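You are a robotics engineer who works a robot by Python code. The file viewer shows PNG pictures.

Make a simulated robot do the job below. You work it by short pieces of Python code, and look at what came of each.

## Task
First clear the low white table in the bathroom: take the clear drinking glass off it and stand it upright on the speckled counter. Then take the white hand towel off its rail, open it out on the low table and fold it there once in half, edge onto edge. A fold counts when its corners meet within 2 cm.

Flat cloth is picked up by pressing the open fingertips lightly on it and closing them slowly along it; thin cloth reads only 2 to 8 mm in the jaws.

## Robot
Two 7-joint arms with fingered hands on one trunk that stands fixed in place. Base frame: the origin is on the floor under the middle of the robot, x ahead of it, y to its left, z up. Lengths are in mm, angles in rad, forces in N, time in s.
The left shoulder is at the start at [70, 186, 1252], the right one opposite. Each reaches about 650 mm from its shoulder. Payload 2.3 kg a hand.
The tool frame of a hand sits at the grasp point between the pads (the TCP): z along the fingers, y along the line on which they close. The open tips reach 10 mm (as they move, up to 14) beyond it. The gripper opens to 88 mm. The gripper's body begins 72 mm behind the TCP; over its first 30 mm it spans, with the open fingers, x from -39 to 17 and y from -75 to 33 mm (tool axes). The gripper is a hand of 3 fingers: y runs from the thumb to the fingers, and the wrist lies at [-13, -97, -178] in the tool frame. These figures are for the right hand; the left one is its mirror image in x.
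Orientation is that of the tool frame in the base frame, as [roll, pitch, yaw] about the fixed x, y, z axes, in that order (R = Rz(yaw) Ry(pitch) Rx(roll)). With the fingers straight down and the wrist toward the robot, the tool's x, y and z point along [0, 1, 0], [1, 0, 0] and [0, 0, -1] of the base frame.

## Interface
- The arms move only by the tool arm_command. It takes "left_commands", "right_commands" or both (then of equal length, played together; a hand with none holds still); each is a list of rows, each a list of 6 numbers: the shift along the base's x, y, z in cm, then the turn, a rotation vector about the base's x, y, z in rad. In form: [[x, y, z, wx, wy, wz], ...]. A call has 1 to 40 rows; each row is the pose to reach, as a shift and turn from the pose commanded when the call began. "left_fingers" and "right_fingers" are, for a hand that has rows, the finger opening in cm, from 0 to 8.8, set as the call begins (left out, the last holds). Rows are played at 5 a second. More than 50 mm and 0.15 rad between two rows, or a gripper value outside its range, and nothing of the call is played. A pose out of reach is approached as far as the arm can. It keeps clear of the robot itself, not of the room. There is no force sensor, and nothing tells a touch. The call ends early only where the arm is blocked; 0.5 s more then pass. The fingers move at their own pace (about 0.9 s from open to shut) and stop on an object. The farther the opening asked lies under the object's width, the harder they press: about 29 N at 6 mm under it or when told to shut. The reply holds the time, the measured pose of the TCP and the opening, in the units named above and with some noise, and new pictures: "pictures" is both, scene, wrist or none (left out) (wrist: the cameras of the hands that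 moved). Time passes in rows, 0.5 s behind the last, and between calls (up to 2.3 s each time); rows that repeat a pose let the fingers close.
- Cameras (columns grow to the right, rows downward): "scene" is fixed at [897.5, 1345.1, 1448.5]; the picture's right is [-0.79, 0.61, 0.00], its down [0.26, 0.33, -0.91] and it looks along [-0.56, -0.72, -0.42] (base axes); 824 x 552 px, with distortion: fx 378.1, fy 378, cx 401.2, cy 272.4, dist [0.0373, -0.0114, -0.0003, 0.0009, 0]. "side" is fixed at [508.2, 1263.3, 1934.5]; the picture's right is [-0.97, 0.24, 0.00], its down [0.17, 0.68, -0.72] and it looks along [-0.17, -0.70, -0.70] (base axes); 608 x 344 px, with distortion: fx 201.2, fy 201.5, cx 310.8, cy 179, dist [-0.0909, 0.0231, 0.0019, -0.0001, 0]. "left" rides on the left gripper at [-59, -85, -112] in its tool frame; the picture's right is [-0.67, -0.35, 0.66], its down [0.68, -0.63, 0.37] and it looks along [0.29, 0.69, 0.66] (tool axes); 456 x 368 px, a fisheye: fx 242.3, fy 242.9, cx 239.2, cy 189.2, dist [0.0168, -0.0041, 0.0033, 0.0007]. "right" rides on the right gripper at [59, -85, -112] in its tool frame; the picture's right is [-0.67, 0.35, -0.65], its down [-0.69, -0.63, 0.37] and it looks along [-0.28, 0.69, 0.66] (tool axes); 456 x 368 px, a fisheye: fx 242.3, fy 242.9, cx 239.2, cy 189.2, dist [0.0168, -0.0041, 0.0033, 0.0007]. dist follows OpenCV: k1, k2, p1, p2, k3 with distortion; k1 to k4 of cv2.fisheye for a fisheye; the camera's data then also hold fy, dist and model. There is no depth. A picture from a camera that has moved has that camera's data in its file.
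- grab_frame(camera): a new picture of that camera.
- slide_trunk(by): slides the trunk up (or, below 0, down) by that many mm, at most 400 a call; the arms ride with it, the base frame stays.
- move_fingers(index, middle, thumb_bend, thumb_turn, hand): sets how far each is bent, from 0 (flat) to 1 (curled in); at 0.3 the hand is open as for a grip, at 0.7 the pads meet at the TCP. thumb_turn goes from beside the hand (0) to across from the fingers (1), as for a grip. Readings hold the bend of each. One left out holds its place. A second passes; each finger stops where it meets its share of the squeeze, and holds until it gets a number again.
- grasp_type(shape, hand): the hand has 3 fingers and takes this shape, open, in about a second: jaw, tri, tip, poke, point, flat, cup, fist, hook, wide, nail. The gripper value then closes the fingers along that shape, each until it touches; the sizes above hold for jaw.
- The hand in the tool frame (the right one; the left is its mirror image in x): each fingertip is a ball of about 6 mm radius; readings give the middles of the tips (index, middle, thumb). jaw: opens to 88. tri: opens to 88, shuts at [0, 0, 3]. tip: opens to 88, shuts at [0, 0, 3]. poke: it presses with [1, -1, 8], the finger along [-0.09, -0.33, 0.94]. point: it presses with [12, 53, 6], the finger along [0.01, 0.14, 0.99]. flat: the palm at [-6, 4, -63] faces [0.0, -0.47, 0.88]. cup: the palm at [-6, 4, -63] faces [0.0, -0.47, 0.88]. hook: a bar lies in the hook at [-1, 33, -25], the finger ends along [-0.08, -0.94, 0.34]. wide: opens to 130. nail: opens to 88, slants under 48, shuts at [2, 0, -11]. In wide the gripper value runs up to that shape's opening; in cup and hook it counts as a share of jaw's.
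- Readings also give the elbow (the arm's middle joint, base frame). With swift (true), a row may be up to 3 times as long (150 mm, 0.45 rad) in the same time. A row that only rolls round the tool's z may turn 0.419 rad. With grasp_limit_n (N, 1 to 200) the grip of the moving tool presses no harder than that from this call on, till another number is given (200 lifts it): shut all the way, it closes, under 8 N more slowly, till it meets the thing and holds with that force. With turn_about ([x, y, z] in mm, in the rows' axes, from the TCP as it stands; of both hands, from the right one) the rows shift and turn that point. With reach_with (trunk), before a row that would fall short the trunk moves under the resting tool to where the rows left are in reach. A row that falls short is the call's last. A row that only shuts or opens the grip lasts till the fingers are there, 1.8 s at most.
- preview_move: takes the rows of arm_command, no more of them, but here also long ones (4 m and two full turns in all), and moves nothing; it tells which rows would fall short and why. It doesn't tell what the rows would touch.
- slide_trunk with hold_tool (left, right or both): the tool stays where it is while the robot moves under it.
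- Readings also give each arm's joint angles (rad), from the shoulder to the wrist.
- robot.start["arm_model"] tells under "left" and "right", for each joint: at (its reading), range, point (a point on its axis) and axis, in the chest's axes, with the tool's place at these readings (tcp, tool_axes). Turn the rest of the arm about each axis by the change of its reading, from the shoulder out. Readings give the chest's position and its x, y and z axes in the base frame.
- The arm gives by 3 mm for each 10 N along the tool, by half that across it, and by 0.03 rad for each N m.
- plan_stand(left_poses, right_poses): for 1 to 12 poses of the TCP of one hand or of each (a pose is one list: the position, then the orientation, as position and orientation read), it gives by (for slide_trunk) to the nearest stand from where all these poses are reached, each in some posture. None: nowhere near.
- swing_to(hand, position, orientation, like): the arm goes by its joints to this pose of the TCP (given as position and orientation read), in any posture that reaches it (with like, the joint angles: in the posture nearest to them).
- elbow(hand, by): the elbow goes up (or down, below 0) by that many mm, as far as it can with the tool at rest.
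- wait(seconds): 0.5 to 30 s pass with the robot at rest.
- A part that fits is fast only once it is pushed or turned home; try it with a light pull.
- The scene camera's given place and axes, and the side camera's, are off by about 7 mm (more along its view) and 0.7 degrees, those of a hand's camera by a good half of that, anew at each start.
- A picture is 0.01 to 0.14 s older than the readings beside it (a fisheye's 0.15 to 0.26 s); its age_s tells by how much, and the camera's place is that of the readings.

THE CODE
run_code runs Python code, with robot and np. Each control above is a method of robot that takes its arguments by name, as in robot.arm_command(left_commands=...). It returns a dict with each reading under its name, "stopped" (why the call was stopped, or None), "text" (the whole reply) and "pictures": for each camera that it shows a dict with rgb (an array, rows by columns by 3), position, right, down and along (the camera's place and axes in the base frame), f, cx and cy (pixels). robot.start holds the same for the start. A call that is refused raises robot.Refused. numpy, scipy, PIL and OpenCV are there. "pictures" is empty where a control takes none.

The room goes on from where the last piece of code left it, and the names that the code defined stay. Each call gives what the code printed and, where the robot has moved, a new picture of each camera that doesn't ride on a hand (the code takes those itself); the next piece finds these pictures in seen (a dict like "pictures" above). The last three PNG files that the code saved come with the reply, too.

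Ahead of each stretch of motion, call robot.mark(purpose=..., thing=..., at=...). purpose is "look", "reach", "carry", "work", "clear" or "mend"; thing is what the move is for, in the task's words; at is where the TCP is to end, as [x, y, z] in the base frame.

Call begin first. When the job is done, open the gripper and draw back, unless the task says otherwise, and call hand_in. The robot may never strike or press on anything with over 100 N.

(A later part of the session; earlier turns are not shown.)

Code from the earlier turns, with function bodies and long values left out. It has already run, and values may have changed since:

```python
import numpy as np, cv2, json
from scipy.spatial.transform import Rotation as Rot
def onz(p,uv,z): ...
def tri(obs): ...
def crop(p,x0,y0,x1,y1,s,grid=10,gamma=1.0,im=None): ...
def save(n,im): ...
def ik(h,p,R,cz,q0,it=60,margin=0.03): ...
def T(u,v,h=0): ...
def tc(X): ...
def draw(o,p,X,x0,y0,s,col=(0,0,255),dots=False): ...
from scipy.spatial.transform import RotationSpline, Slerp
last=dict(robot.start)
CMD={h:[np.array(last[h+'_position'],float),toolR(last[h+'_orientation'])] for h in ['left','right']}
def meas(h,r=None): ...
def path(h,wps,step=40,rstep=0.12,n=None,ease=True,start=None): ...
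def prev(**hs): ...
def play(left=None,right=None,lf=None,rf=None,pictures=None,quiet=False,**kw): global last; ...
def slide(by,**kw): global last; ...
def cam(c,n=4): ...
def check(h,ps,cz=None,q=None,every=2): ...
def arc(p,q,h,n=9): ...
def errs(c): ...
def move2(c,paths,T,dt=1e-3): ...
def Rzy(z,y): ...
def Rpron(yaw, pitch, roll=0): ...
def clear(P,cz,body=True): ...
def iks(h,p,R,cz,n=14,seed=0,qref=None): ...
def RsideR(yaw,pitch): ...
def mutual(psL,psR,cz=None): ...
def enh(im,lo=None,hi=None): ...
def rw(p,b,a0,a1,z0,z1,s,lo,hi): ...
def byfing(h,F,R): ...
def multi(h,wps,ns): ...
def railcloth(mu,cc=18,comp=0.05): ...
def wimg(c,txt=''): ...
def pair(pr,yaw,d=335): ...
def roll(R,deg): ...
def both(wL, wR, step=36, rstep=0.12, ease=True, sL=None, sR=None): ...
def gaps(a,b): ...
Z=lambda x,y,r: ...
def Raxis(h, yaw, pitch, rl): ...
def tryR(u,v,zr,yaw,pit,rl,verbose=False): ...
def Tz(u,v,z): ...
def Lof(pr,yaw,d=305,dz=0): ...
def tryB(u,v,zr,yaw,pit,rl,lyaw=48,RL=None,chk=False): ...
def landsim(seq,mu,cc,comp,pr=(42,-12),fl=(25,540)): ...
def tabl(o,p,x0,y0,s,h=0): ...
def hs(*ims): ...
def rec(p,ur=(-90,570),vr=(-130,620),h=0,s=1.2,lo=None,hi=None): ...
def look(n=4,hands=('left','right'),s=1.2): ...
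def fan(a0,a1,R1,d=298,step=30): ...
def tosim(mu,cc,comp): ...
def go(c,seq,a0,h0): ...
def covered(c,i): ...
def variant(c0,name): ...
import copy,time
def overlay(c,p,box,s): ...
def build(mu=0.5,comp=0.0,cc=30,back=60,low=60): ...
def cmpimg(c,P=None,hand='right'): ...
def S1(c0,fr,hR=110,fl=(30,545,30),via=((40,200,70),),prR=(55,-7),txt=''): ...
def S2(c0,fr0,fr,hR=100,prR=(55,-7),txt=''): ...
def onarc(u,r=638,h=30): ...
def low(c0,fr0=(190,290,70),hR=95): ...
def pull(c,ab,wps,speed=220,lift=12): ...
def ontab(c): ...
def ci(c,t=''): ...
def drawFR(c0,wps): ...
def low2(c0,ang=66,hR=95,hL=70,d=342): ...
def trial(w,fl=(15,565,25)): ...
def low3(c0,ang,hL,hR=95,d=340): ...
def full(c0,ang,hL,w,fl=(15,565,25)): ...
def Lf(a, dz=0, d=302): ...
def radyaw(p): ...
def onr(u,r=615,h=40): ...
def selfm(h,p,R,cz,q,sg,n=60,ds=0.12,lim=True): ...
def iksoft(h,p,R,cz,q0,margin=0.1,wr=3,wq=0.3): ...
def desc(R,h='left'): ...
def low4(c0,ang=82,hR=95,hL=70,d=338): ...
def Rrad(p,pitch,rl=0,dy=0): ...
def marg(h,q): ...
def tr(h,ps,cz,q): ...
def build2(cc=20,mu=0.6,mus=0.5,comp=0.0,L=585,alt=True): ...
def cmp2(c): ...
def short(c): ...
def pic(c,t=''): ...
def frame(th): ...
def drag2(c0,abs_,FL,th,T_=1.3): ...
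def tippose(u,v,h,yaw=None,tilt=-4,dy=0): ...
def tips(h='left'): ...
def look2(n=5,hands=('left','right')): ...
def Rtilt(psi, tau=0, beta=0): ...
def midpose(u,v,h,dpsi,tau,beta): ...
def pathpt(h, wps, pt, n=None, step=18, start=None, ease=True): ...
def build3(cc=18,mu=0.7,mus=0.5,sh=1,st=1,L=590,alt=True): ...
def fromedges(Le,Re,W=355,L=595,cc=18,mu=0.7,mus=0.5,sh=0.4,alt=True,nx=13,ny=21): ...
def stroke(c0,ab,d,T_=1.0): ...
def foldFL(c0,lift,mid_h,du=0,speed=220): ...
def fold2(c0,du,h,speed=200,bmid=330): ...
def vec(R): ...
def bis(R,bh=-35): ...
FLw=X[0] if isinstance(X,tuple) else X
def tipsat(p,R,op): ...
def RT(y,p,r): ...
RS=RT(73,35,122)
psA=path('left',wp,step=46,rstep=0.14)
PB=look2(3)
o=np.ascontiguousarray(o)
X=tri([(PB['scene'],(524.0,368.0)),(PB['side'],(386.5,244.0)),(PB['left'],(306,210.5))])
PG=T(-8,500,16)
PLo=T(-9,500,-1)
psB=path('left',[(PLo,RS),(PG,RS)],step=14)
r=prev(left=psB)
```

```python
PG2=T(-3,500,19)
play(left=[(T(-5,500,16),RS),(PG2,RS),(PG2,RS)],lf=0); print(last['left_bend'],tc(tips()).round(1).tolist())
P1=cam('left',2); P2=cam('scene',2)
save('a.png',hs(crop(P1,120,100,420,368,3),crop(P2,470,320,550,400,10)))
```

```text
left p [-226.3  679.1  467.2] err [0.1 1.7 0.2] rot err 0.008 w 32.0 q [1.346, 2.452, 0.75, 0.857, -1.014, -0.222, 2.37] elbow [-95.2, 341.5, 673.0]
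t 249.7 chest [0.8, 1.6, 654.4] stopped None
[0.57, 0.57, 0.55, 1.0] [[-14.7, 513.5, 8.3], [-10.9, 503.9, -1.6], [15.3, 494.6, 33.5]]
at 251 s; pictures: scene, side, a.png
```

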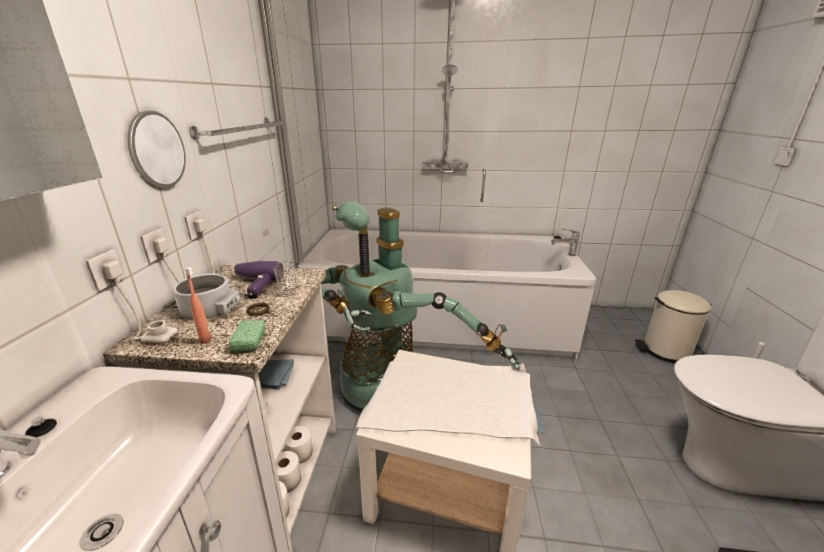

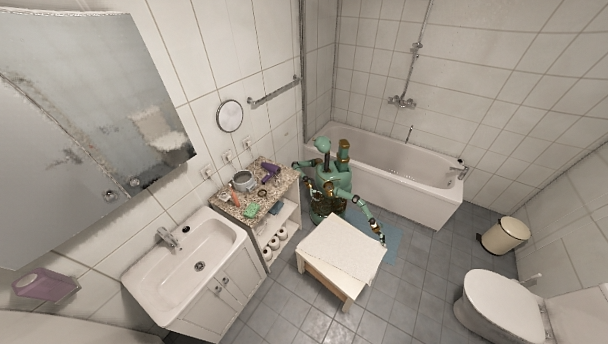

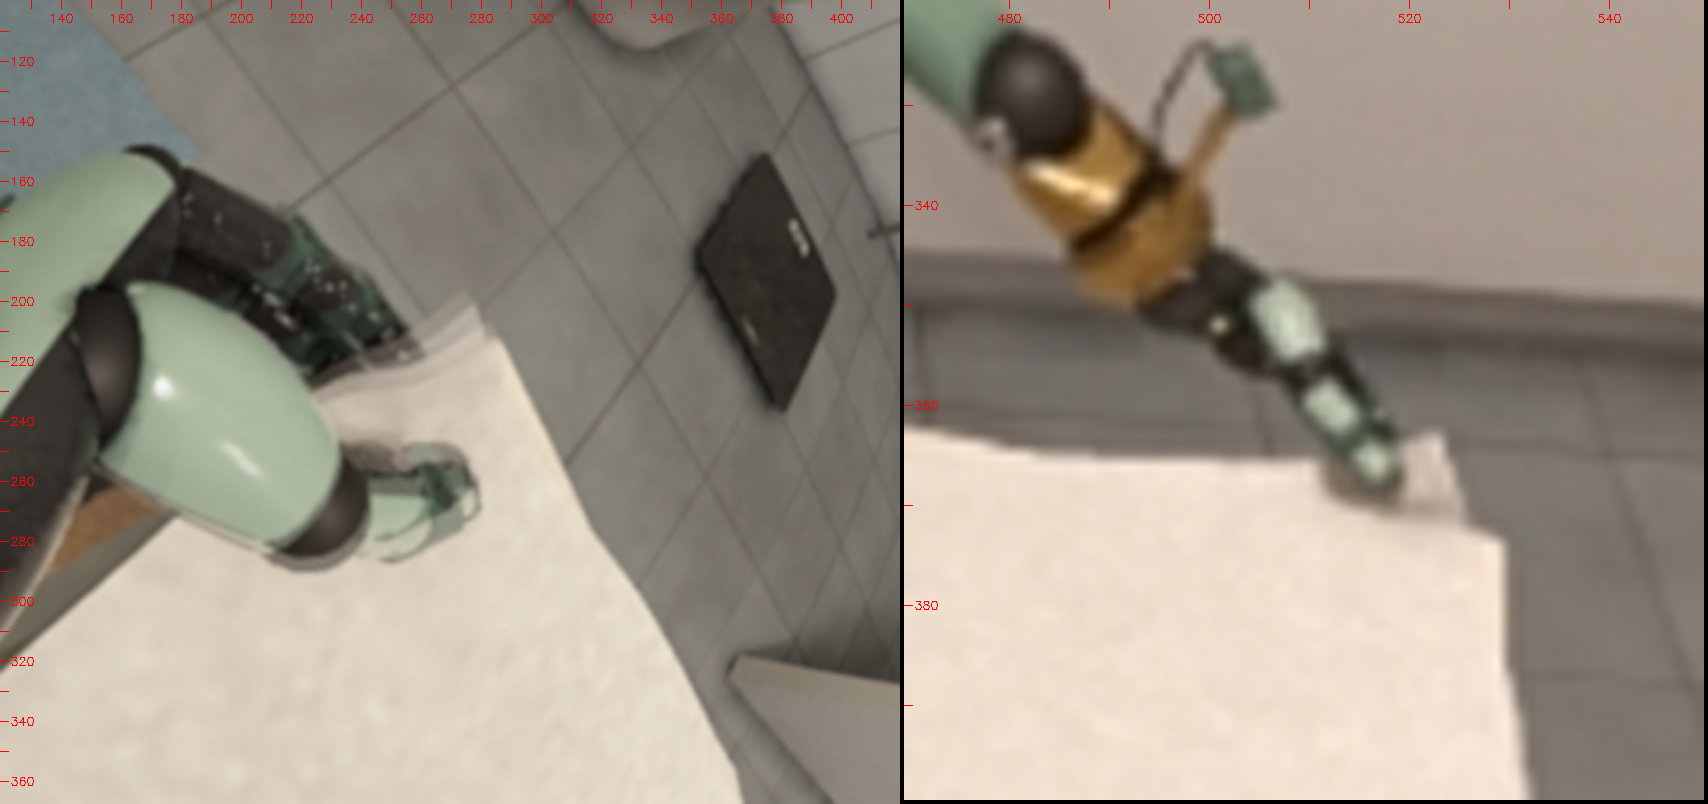

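```python
r=robot.grab_frame(camera='left'); print({k:r[k] for k in ('t','left_gripper_width','left_bend','left_fingertips') if k in r})
P1=cam('left',2); P2=cam('scene',2)
save('a.png',hs(crop(P1,120,100,420,368,3),crop(P2,470,320,550,400,10)))
```

```text
{}
at 251 s; pictures: a.png
```

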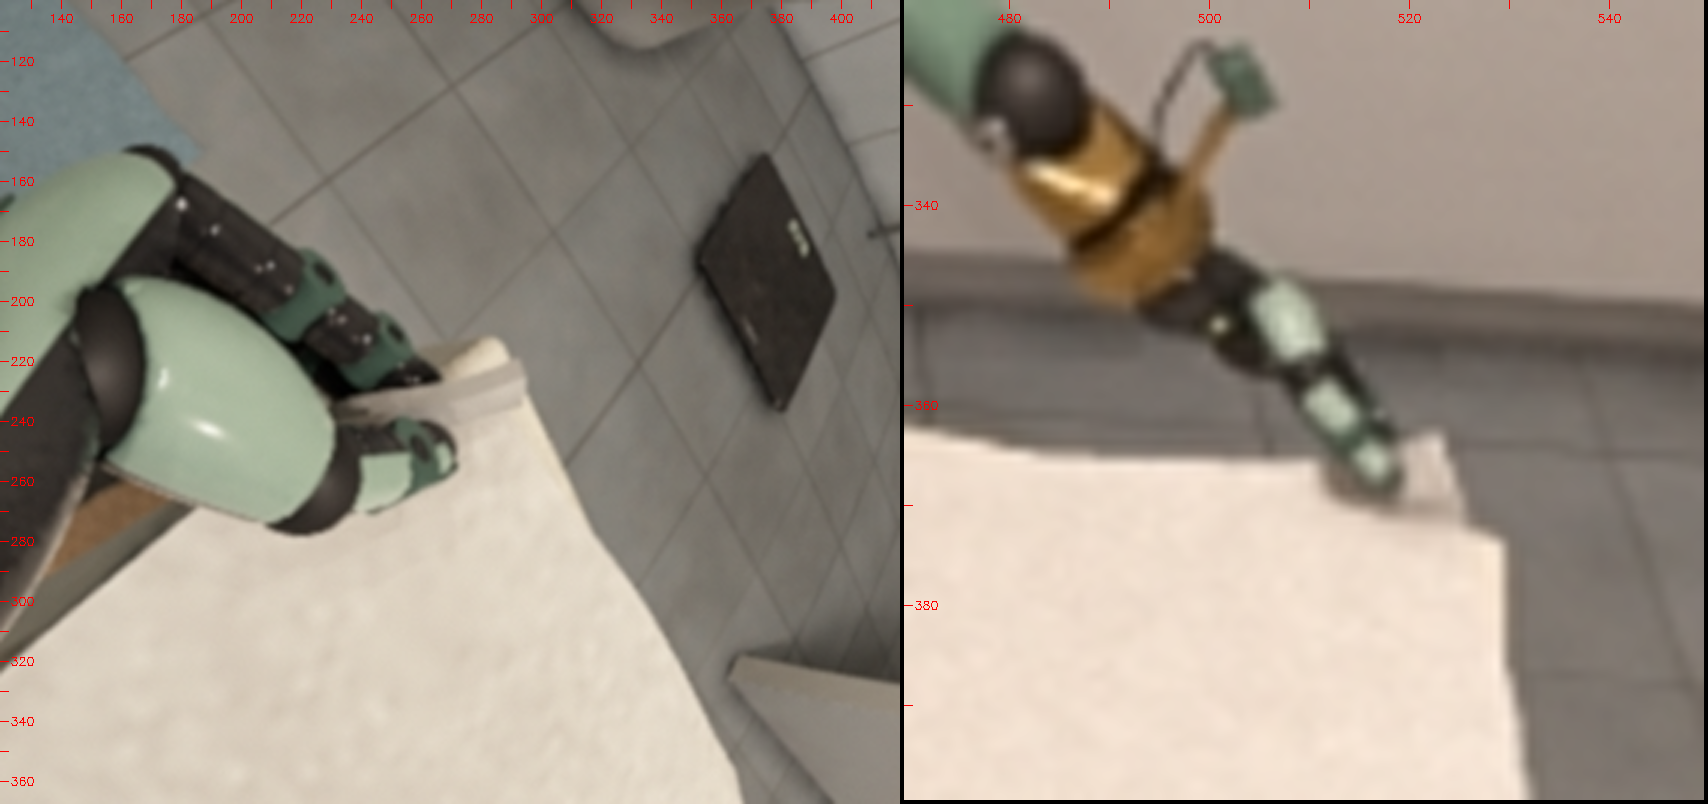

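```python
last=robot.wait(seconds=0.7); print(last['t'],last['left_gripper_width'],last['left_bend'],last['left_fingertips'])
P1=cam('left',2); P2=cam('scene',2)
save('a.png',hs(crop(P1,160,140,360,320,4.4),crop(P2,470,320,550,400,10)))
```

```text
251.6 1.1 [0.69, 0.66, 0.7, 1.0] [[-5.9, 3.3, 4.1], [8.8, 11.4, 3.2], [2.0, -7.1, 1.9]]
at 252 s; pictures: scene, side, a.png
```

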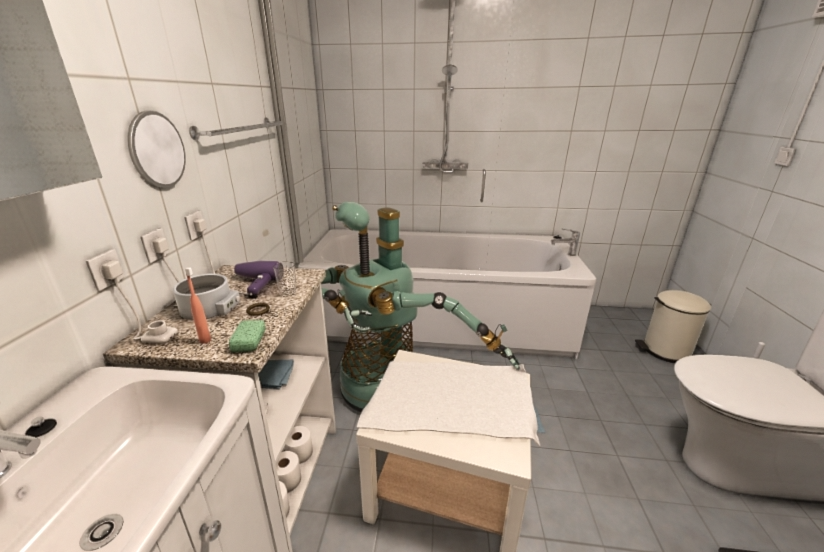

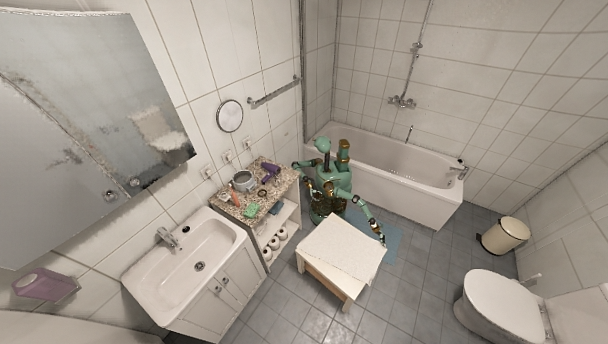

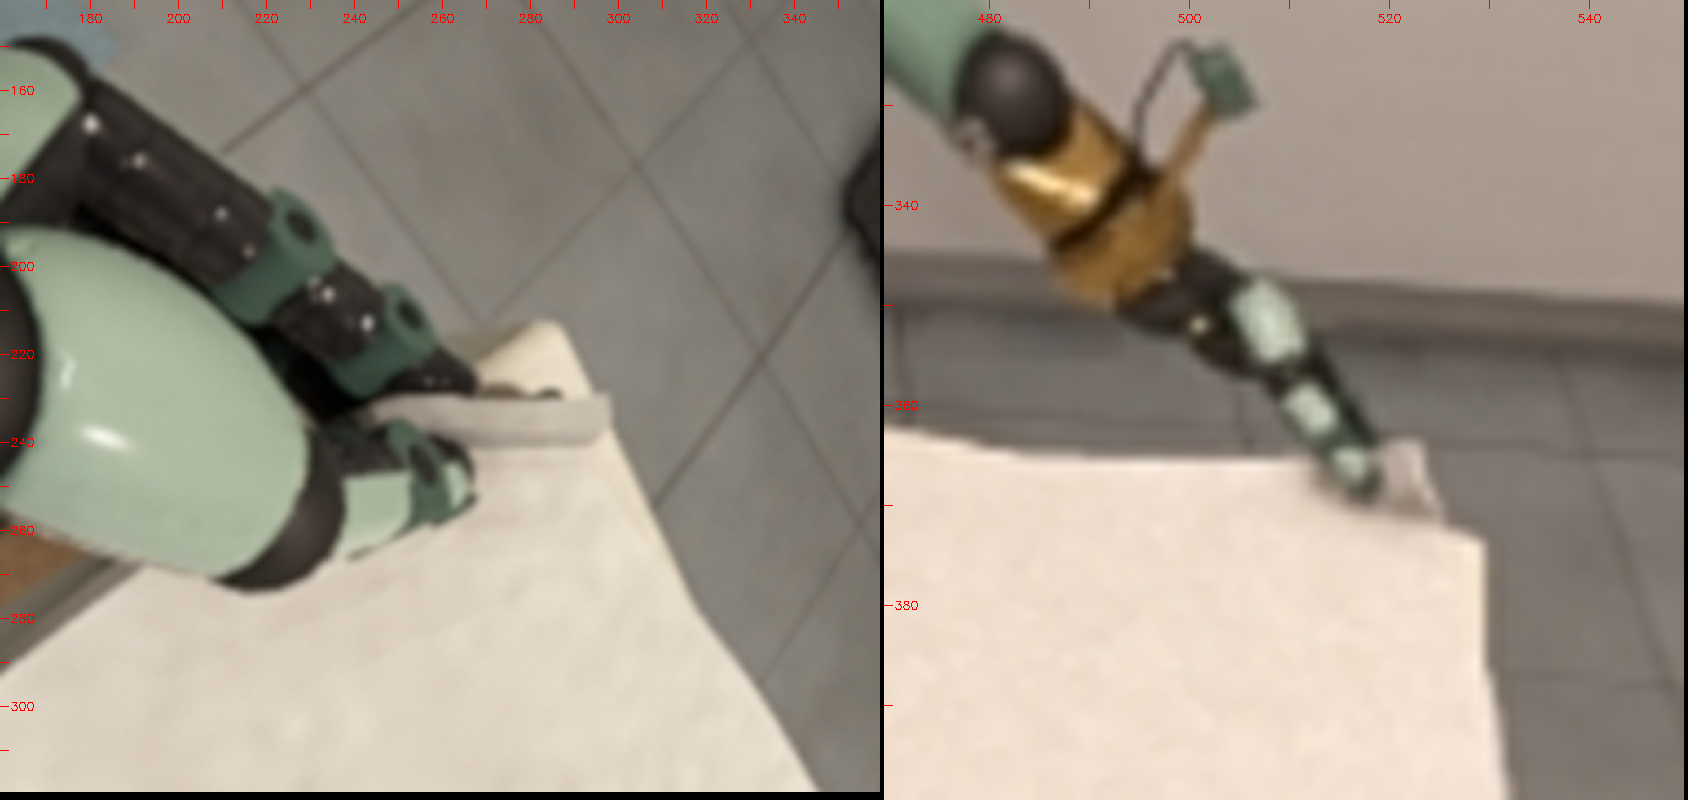

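```python
Re3=[(0,452,-13),(150,427,135),(300,390,280),(450,360,428),(605,328,580)]; Le3=[(0,104,-68),(300,33,222),(605,-31,523)]
t0=time.time()
C8=[fromedges(Le3,Re3,W=357,L=605,cc=16,mu=0.7,mus=0.5,alt=False,sh=0.5,nx=17,ny=28),fromedges(Le3,Re3,W=357,L=605,cc=16,mu=0.7,mus=0.5,alt=True,sh=0.5,nx=17,ny=28)]
LF2={}; cols=[]
for ic,c0 in enumerate(C8):
    row=[]
    for lift in [(5,554,150),(5,548,185),(25,545,200),(5,535,230)]:
        c=copy.deepcopy(c0); k=c.corners(); i=c.I[0,-2]; c.grab(i); p=c.x[i].copy(); move2(c,[[p+[8,3,35],np.array(lift)-[0,0,0]]],1.2); c.run(0.2); LF2[ic,lift]=c
        print(ic,lift,c.x[k].round().tolist()); row.append(c.img(sc=0.4,txt=str(lift)))
    cols.append(hs(*row))
print(time.time()-t0); save('a.png',np.vstack(cols))
```

```text
0 (5, 554, 150) [[37.0, -5.0, -7.0], [391.0, 43.0, 2.0], [-5.0, 570.0, 137.0], [271.0, 596.0, -73.0]]
0 (5, 548, 185) [[33.0, 1.0, -1.0], [385.0, 61.0, 2.0], [-6.0, 564.0, 173.0], [244.0, 622.0, -62.0]]
0 (25, 545, 200) [[33.0, 4.0, 1.0], [386.0, 58.0, 2.0], [14.0, 561.0, 189.0], [253.0, 625.0, -55.0]]
0 (5, 535, 230) [[29.0, 8.0, 2.0], [377.0, 85.0, 2.0], [-11.0, 544.0, 218.0], [201.0, 638.0, -50.0]]
1 (5, 554, 150) [[39.0, -2.0, -7.0], [392.0, 48.0, 2.0], [-5.0, 565.0, 133.0], [257.0, 573.0, -84.0]]
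1 (5, 548, 185) [[32.0, 4.0, 1.0], [385.0, 61.0, 2.0], [-8.0, 562.0, 173.0], [226.0, 594.0, -75.0]]
1 (25, 545, 200) [[34.0, 4.0, 1.0], [386.0, 61.0, 2.0], [11.0, 560.0, 191.0], [228.0, 596.0, -71.0]]
1 (5, 535, 230) [[25.0, 17.0, 2.0], [377.0, 81.0, 2.0], [-10.0, 528.0, 215.0], [177.0, 605.0, -70.0]]
15.483601570129395
at 252 s; pictures: a.png
```

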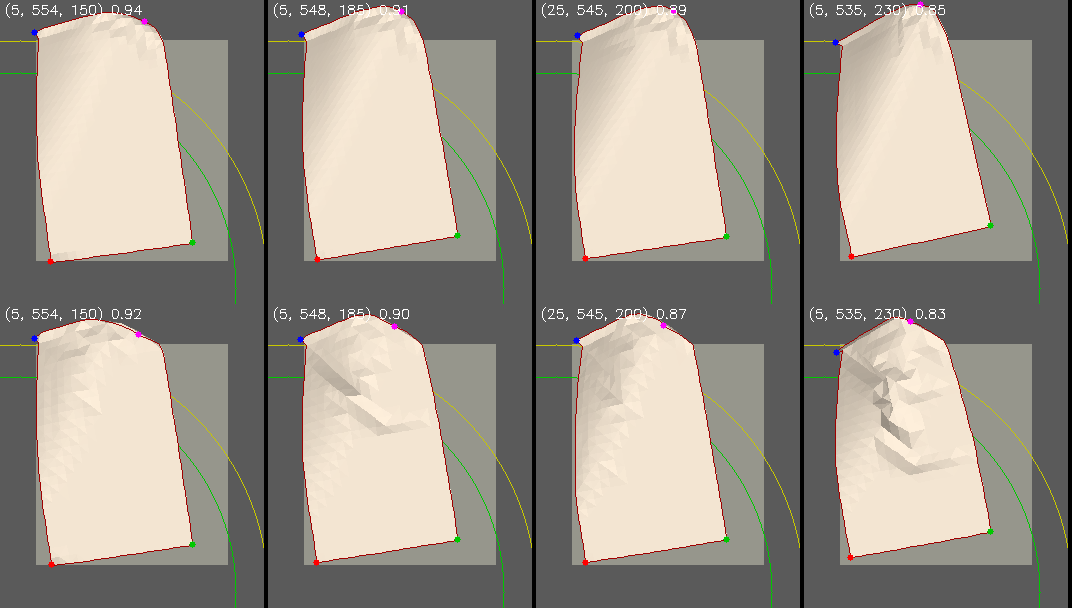

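```python
cz=last['chest position'][2]
PL1=T(48,548,155); wp=[(T(0,503,48),RT(73,34,121)),(T(25,530,105),RT(78,27,112)),(PL1,RT(82,20,105))]
psL=path('left',wp,step=22); print(len(psL),np.hypot(*(PL1[:2]-[70,186]))); check('left',psL,every=2); r=prev(left=psL)
if 'every row is in reach' in r['text']:
    robot.mark(purpose='work',thing='white hand towel',at=PL1.round().tolist())
    play(left=psL); print(last['left_bend'],last['left_fingertips']); PB=look2(3)
```

```text
9 626.7837399427347
1 [-226.  678.  477.] [1.32, 2.46, 0.78, 0.86, -1.01, -0.24, 2.36] e 0 0.00 elb [-96. 342. 680.] clear 19 (2)
3 [-224.  691.  516.] [1.18, 2.43, 0.8, 0.88, -1.01, -0.22, 2.42] e 0 0.00 elb [-86. 348. 701.] clear 35 (0)
5 [-221.  715.  548.] [1.13, 2.33, 0.79, 0.75, -1.01, -0.25, 2.47] e 0 0.00 elb [-68. 363. 702.] clear 63 (0)
7 [-216.  735.  583.] [1.06, 2.23, 0.75, 0.63, -1.02, -0.27, 2.53] e 0 0.00 elb [-49. 376. 702.] clear 103 (0)
9 [-212.  746.  603.] [1.05, 2.18, 0.74, 0.53, -1.02, -0.3, 2.54] e 0 0.00 elb [-40. 383. 697.] clear 126 (0)
min clear 19
every row is in reach
left fingertips at the last pose, as now bent (base frame): [[-216.0, 752.0, 606.0], [-218.0, 746.0, 590.0], [-203.0, 749.0, 603.0]]
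left p [-212.7  746.1  602.5] err [-0.9  0.2 -0.5] rot err 0.005 w 0.0 q [1.03, 2.194, 0.759, 0.571, -1.101, -0.29, 2.618] elbow [-41.7, 380.8, 702.0]
t 254.8 chest [1.1, 2.8, 656.6] stopped None
[0.69, 0.71, 0.7, 1.0] [[-5.9, 3.3, 4.1], [10.8, 4.7, 1.5], [1.6, -4.0, 2.6]]
at 255 s; pictures: scene, side, a.png, b.png
```

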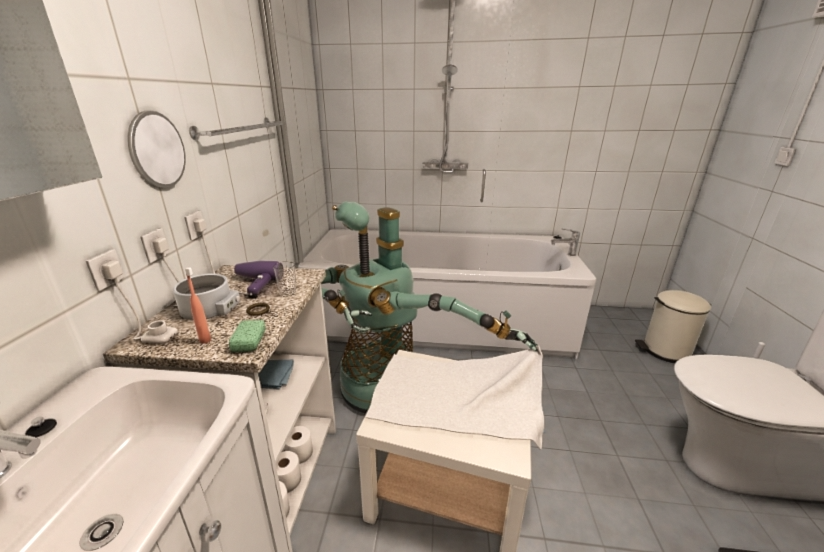

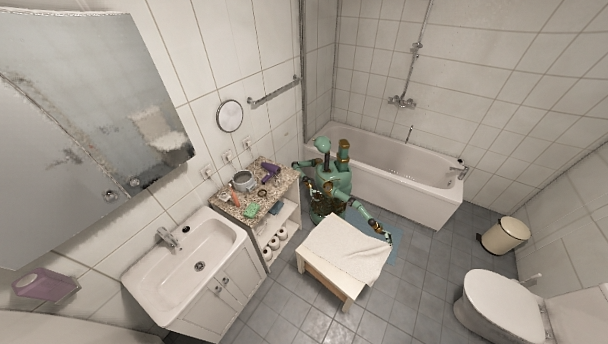

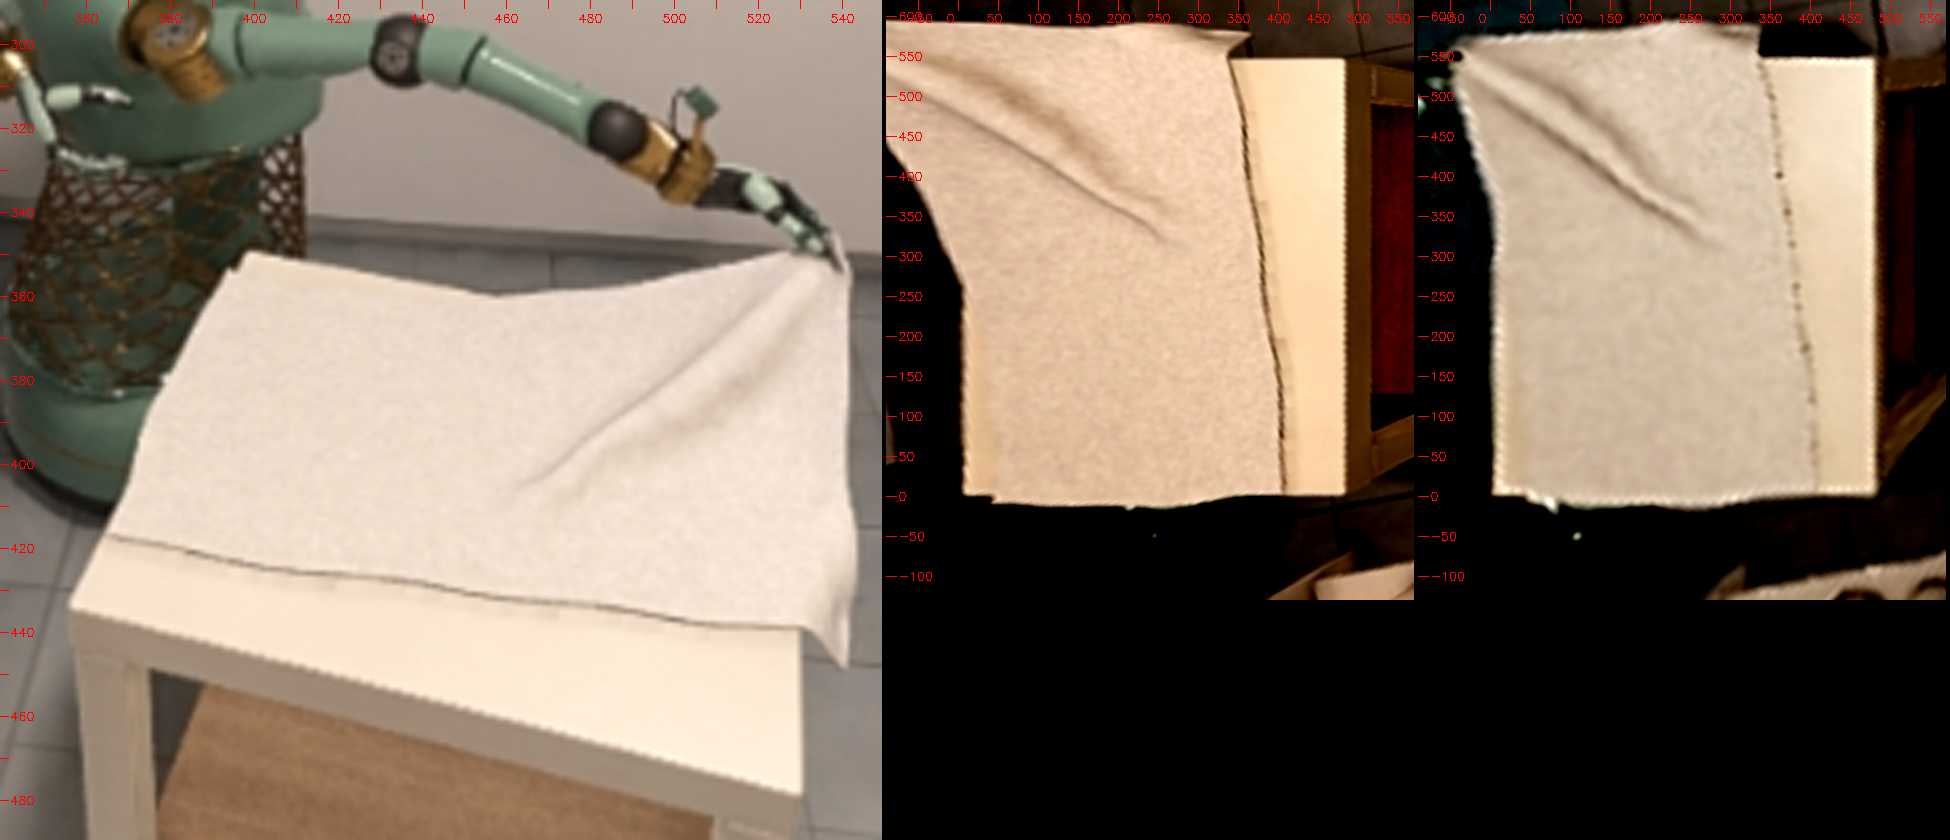

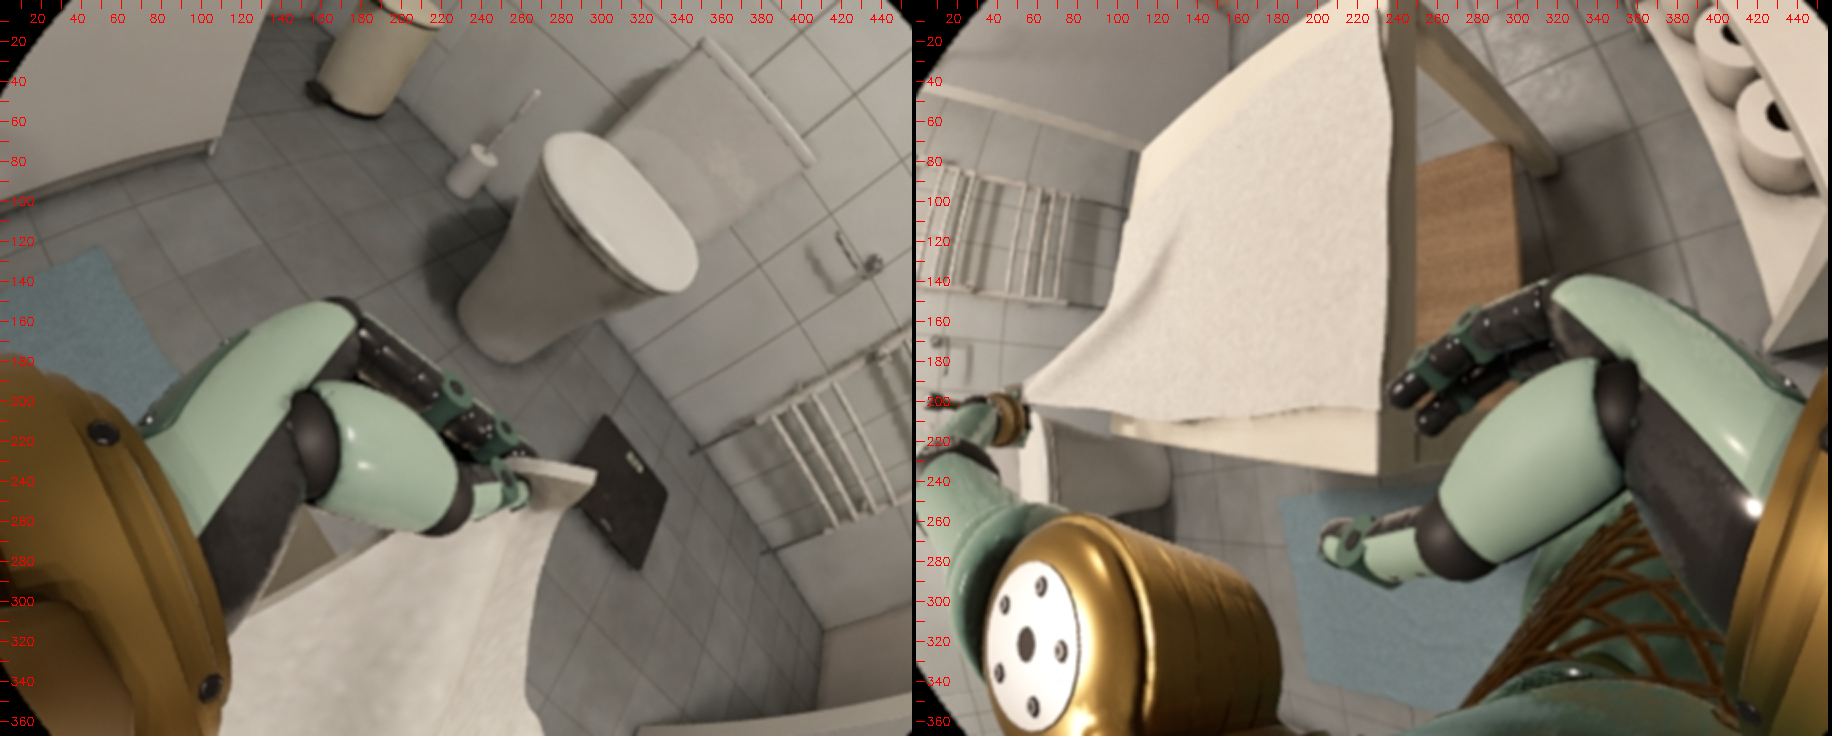

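```python
def fold3(c0,w,speed=190):
    c=copy.deepcopy(c0); k=c.corners(); NL=c.x[k[0]].copy(); ea,eb=frame(94); M=lambda a,b,z: np.r_[NL[:2]+a*ea+b*eb,z]
    W_=[M(*x) for x in w]+[M(18,55,45),M(0,22,20)]
    move2(c,[W_[:2]],300/speed); a=c.img(sc=0.3,txt=str(w[1])); move2(c,[W_[2:]],380/speed); c.drop(0.3)
    im=c.img(sc=0.3,txt=errs(c)); cv2.putText(im,str(covered(c,k[3])),(4,28),0,0.42,(255,255,0),1); return c,np.vstack([a,im])
t0=time.time(); L3=[]
for c0 in C8:
    c=copy.deepcopy(c0); i=c.I[0,-2]; c.grab(i); p=c.x[i].copy(); move2(c,[[p+[8,3,35],[42,550,155],[46,550,222]]],1.6); c.run(0.2); L3.append(c); print(c.x[c.corners()].round().tolist())
PW=[[(130,470,180),(170,330,140),(110,170,105)],[(170,460,190),(220,330,170),(150,170,130)],[(90,470,160),(110,330,110),(70,170,90)],[(190,470,130),(220,330,100),(140,170,90)]]
rowsim=[]; F3={}
for ic,c0 in enumerate(L3):
    row=[]
    for iw,w in enumerate(PW): c,im=fold3(c0,w); F3[ic,iw]=c; row.append(im)
    rowsim.append(hs(*row))
print(time.time()-t0); save('a.png',hs(*rowsim))
```

```text
[[45.0, -2.0, -11.0], [399.0, 30.0, 2.0], [31.0, 558.0, 207.0], [253.0, 572.0, -63.0]]
[[64.0, 70.0, 8.0], [380.0, 70.0, 2.0], [34.0, 568.0, 219.0], [223.0, 603.0, -76.0]]
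53.57633399963379
at 255 s; pictures: a.png
```

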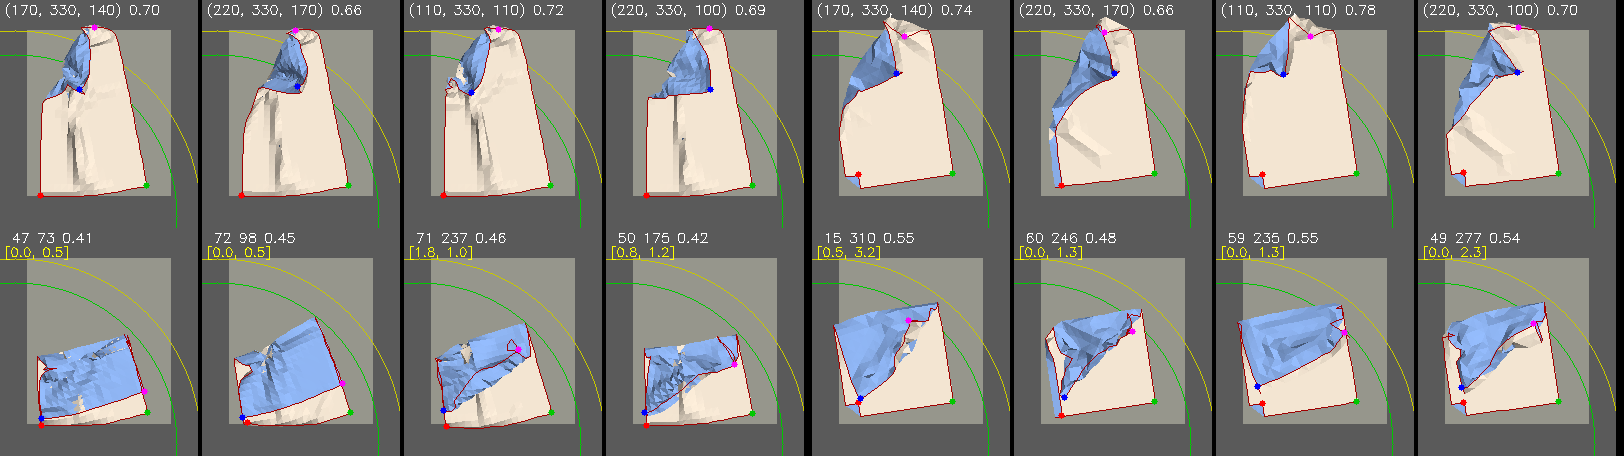

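```python
t0=time.time(); L3=[]
for c0 in C8:
    c=copy.deepcopy(c0); c.drag=8; i=c.I[0,-2]; c.grab(i); p=c.x[i].copy(); move2(c,[[p+[15,3,45],[20,530,105],[42,546,158]]],1.8); c.run(0.2); c.drag=5; L3.append(c); print(c.x[c.corners()].round().tolist())
PW=[[(110,480,150),(150,330,140),(100,170,110)],[(150,470,165),(200,330,165),(140,170,125)],[(70,480,140),(90,330,120),(60,170,95)],[(150,470,125),(190,330,105),(120,170,90)]]
rowsim=[]; F3={}
for ic,c0 in enumerate(L3):
    row=[c0.img(sc=0.3)]
    for iw,w in enumerate(PW): c,im=fold3(c0,w,170); F3[ic,iw]=c; row.append(im)
    rowsim.append(hs(*row))
print(time.time()-t0); save('a.png',hs(*rowsim))
```

```text
[[45.0, -7.0, -17.0], [402.0, 15.0, 2.0], [33.0, 562.0, 145.0], [321.0, 585.0, -56.0]]
[[59.0, -2.0, -32.0], [409.0, 12.0, 2.0], [29.0, 559.0, 144.0], [314.0, 556.0, -59.0]]
61.71077632904053
at 255 s; pictures: none, as the robot has not moved
```

```python
save('a.png',np.vstack(rowsim))
```

```text
at 255 s; pictures: a.png
```

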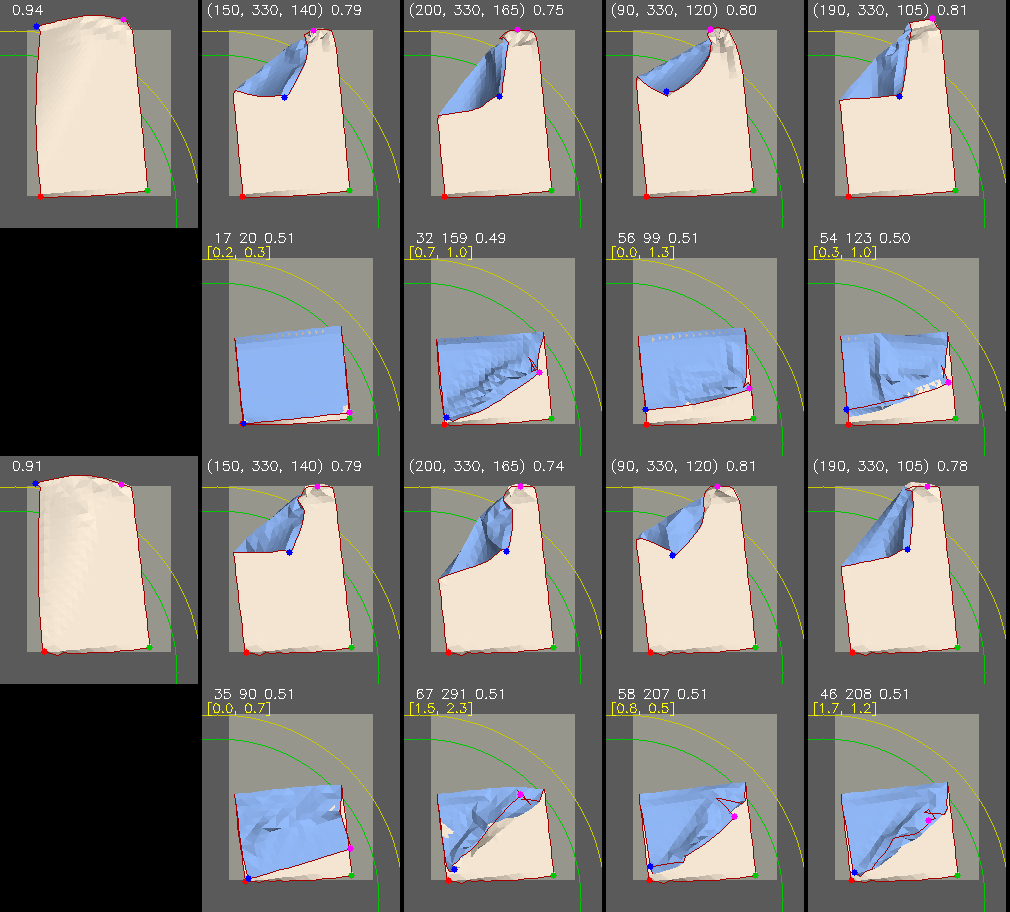

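```python
cz=last['chest position'][2]; q0=np.array(last['left_joint angles'])
def stage(mid,m2,end,rise,show=True):
    sl=Slerp([0,1],Rot.from_matrix([CMD['left'][1],mid]))
    s1=path('left',[(T(124,473,150),sl(0.45).as_matrix()),(T(175,327,140),mid)],step=30)
    o1,E1=tr('left',s1,cz,q0); q=o1[-1][0]; Es=0
    for z in np.linspace(0,rise,12): q,e,a=ik('left',*s1[-1],cz+z,q); Es=max(Es,e+200*a)
    s2=path('left',[(T(136,164,110),m2),(T(64,45,48),end),(T(57,10,22),end)],step=30,start=s1[-1]); o2,E2=tr('left',s2,cz+rise,q)
    if show:
        print('E %.0f %.0f %.0f dq %.2f %.2f'%(E1,Es,E2,max(b for a,b in o1),max(b for a,b in o2)),len(s1),len(s2)); 
        for qq in (o1[-1][0],q,o2[len(o2)//2][0],o2[-1][0]): print('    ',qq.round(2).tolist())
    return s1,s2
for mid,m2,end in [(RT(35,38,90),RT(0,38,85),RT(-25,32,80)),(RT(20,38,85),RT(-10,38,80),RT(-30,33,80)),(RT(40,45,80),RT(5,48,70),RT(-20,42,70)),(RT(20,45,60),RT(-15,45,55),RT(-35,38,60))]:
    for rise in (130,200): print(vec(end),rise); stage(mid,m2,end,rise)
```

```text
x(135,-53) y(36,-7) z(-60,-37) 130
E 0 0 0 dq 1.86 0.18 11 14
     [0.06, 2.54, 1.12, 1.71, 1.57, -0.53, -0.37]
     [0.2, 2.13, 1.04, 1.68, 2.23, -0.65, -1.03]
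     [0.25, 1.91, 0.72, 2.13, 1.87, -1.49, -1.81]
     [0.15, 1.23, 0.71, 2.05, 1.97, -1.98, -2.31]
x(135,-53) y(36,-7) z(-60,-37) 200
E 0 0 0 dq 1.86 0.14 11 14
     [0.06, 2.54, 1.12, 1.71, 1.57, -0.53, -0.37]
     [0.27, 1.84, 0.91, 1.52, 2.41, -0.76, -1.09]
     [0.18, 1.52, 0.76, 1.89, 2.13, -1.63, -1.77]
     [0.09, 0.99, 0.8, 1.7, 2.19, -1.9, -2.15]
x(130,-52) y(31,-8) z(-65,-37) 130
E 0 0 0 dq 0.75 0.16 13 14
     [0.39, 2.54, 1.07, 1.48, 1.1, -0.61, -0.36]
     [0.99, 2.4, 0.92, 1.46, 1.26, -0.29, -0.92]
     [1.0, 2.53, 0.63, 2.02, 1.24, -0.68, -1.77]
     [1.45, 2.54, 0.11, 2.04, 1.15, -0.74, -2.28]
x(130,-52) y(31,-8) z(-65,-37) 200
E 0 0 0 dq 0.75 0.11 13 14
     [0.39, 2.54, 1.07, 1.48, 1.1, -0.61, -0.36]
     [1.39, 2.35, 0.71, 1.29, 1.28, -0.24, -1.13]
     [1.42, 2.54, 0.43, 1.79, 1.12, -0.56, -1.81]
     [1.81, 2.54, -0.11, 1.69, 1.1, -0.77, -2.22]
x(131,-40) y(36,-6) z(-60,-49) 130
E 0 0 0 dq 1.10 0.15 12 15
     [-0.04, 2.54, 1.17, 1.64, 1.28, -0.47, -0.14]
     [0.15, 2.19, 1.15, 1.67, 2.2, -0.42, -1.11]
     [0.04, 2.14, 1.02, 2.24, 1.99, -1.15, -1.94]
     [0.18, 1.38, 0.77, 2.26, 2.03, -1.8, -2.56]
x(131,-40) y(36,-6) z(-60,-49) 200
E 0 0 0 dq 1.10 0.13 12 15
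     [-0.04, 2.54, 1.17, 1.64, 1.28, -0.47, -0.14]
     [0.12, 1.9, 1.11, 1.54, 2.42, -0.55, -1.21]
     [0.0, 1.79, 1.09, 2.05, 2.18, -1.27, -2.0]
     [-0.01, 1.17, 1.06, 1.93, 2.17, -1.69, -2.48]
x(102,-39) y(15,3) z(-72,-51) 130
E 0 0 0 dq 0.47 0.24 16 14
     [0.39, 2.54, 1.14, 1.39, 0.83, -0.59, -0.54]
     [0.95, 2.39, 1.0, 1.42, 0.85, -0.23, -0.93]
     [0.93, 2.53, 0.75, 2.01, 1.1, -0.62, -2.04]
     [1.38, 2.54, 0.23, 2.09, 1.07, -0.63, -2.57]
x(102,-39) y(15,3) z(-72,-51) 200
E 0 0 0 dq 0.47 0.21 16 14
     [0.39, 2.54, 1.14, 1.39, 0.83, -0.59, -0.54]
     [1.34, 2.34, 0.8, 1.28, 0.81, -0.15, -1.1]
     [1.36, 2.53, 0.55, 1.81, 0.92, -0.47, -2.04]
     [1.75, 2.54, 0.01, 1.76, 1.0, -0.64, -2.52]
at 255 s; pictures: none, as the robot has not moved
```

```python
mid=RT(18,43,70)
s1=path('left',[(T(85,520,153),RT(66,30,98)),(T(128,465,150),RT(48,38,86)),(T(175,327,140),mid)],step=30,rstep=0.125)
o1,E1=tr('left',s1,cz,q0); print(len(s1),E1,[round(b,2) for a,b in o1]); check('left',s1,every=3); r=prev(left=s1)
if 'every row is in reach' in r['text']:
    robot.mark(purpose='work',thing='white hand towel',at=T(57,10,22).round().tolist())
    play(left=s1); print(last['left_bend'],last['left_fingertips']); PB=look2(3)
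```

```text
15 0.2662363425120981 [np.float64(0.17), np.float64(0.28), np.float64(0.26), np.float64(0.23), np.float64(0.13), np.float64(0.12), np.float64(0.11), np.float64(0.1), np.float64(0.11), np.float64(0.11), np.float64(0.36), np.float64(0.66), np.float64(0.45), np.float64(0.25), np.float64(0.1)]
1 [-205.  746.  603.] [1.07, 2.22, 0.85, 0.56, -1.09, -0.32, 2.45] e 0 0.00 elb [-46. 379. 702.] clear 125 (0)
4 [-162.  744.  601.] [1.19, 2.29, 1.25, 0.49, -1.01, -0.55, 1.68] e 0 0.00 elb [-56. 373. 700.] clear 123 (0)
7 [-114.  729.  599.] [1.16, 2.38, 1.41, 0.67, -0.99, -0.64, 1.32] e 0 0.00 elb [-68. 361. 713.] clear 125 (0)
10 [-61. 702. 595.] [1.16, 2.5, 1.51, 0.95, -1.0, -0.66, 1.06] e 0 0.00 elb [-86. 341. 723.] clear 126 (0)
13 [ -4. 657. 590.] [0.61, 2.54, 1.16, 1.27, 0.47, -0.52, -0.07] e 0 0.00 elb [-38. 333. 796.] clear 124 (0)
15 [ 18. 636. 588.] [0.43, 2.54, 1.12, 1.38, 0.82, -0.61, -0.41] e 0 0.00 elb [-13. 333. 812.] clear 122 (0)
min clear 122
every row is in reach
left fingertips at the last pose, as now bent (base frame): [[25.0, 642.0, 588.0], [11.0, 639.0, 580.0], [21.0, 633.0, 586.0]]
left p [ 20.9 635.2 587.4] err [ 2.5 -1.3 -0.6] rot err 0.007 w 0.0 q [0.466, 2.571, 1.152, 1.419, 0.764, -0.567, -0.386] elbow [-20.5, 324.3, 811.1]
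t 259.2 chest [1.4, 2.4, 656.6] stopped None
[0.69, 0.71, 0.7, 1.0] [[-5.9, 3.3, 4.1], [10.8, 4.7, 1.5], [2.2, -3.1, 2.9]]
at 259 s; pictures: scene, side, a.png, b.png
```

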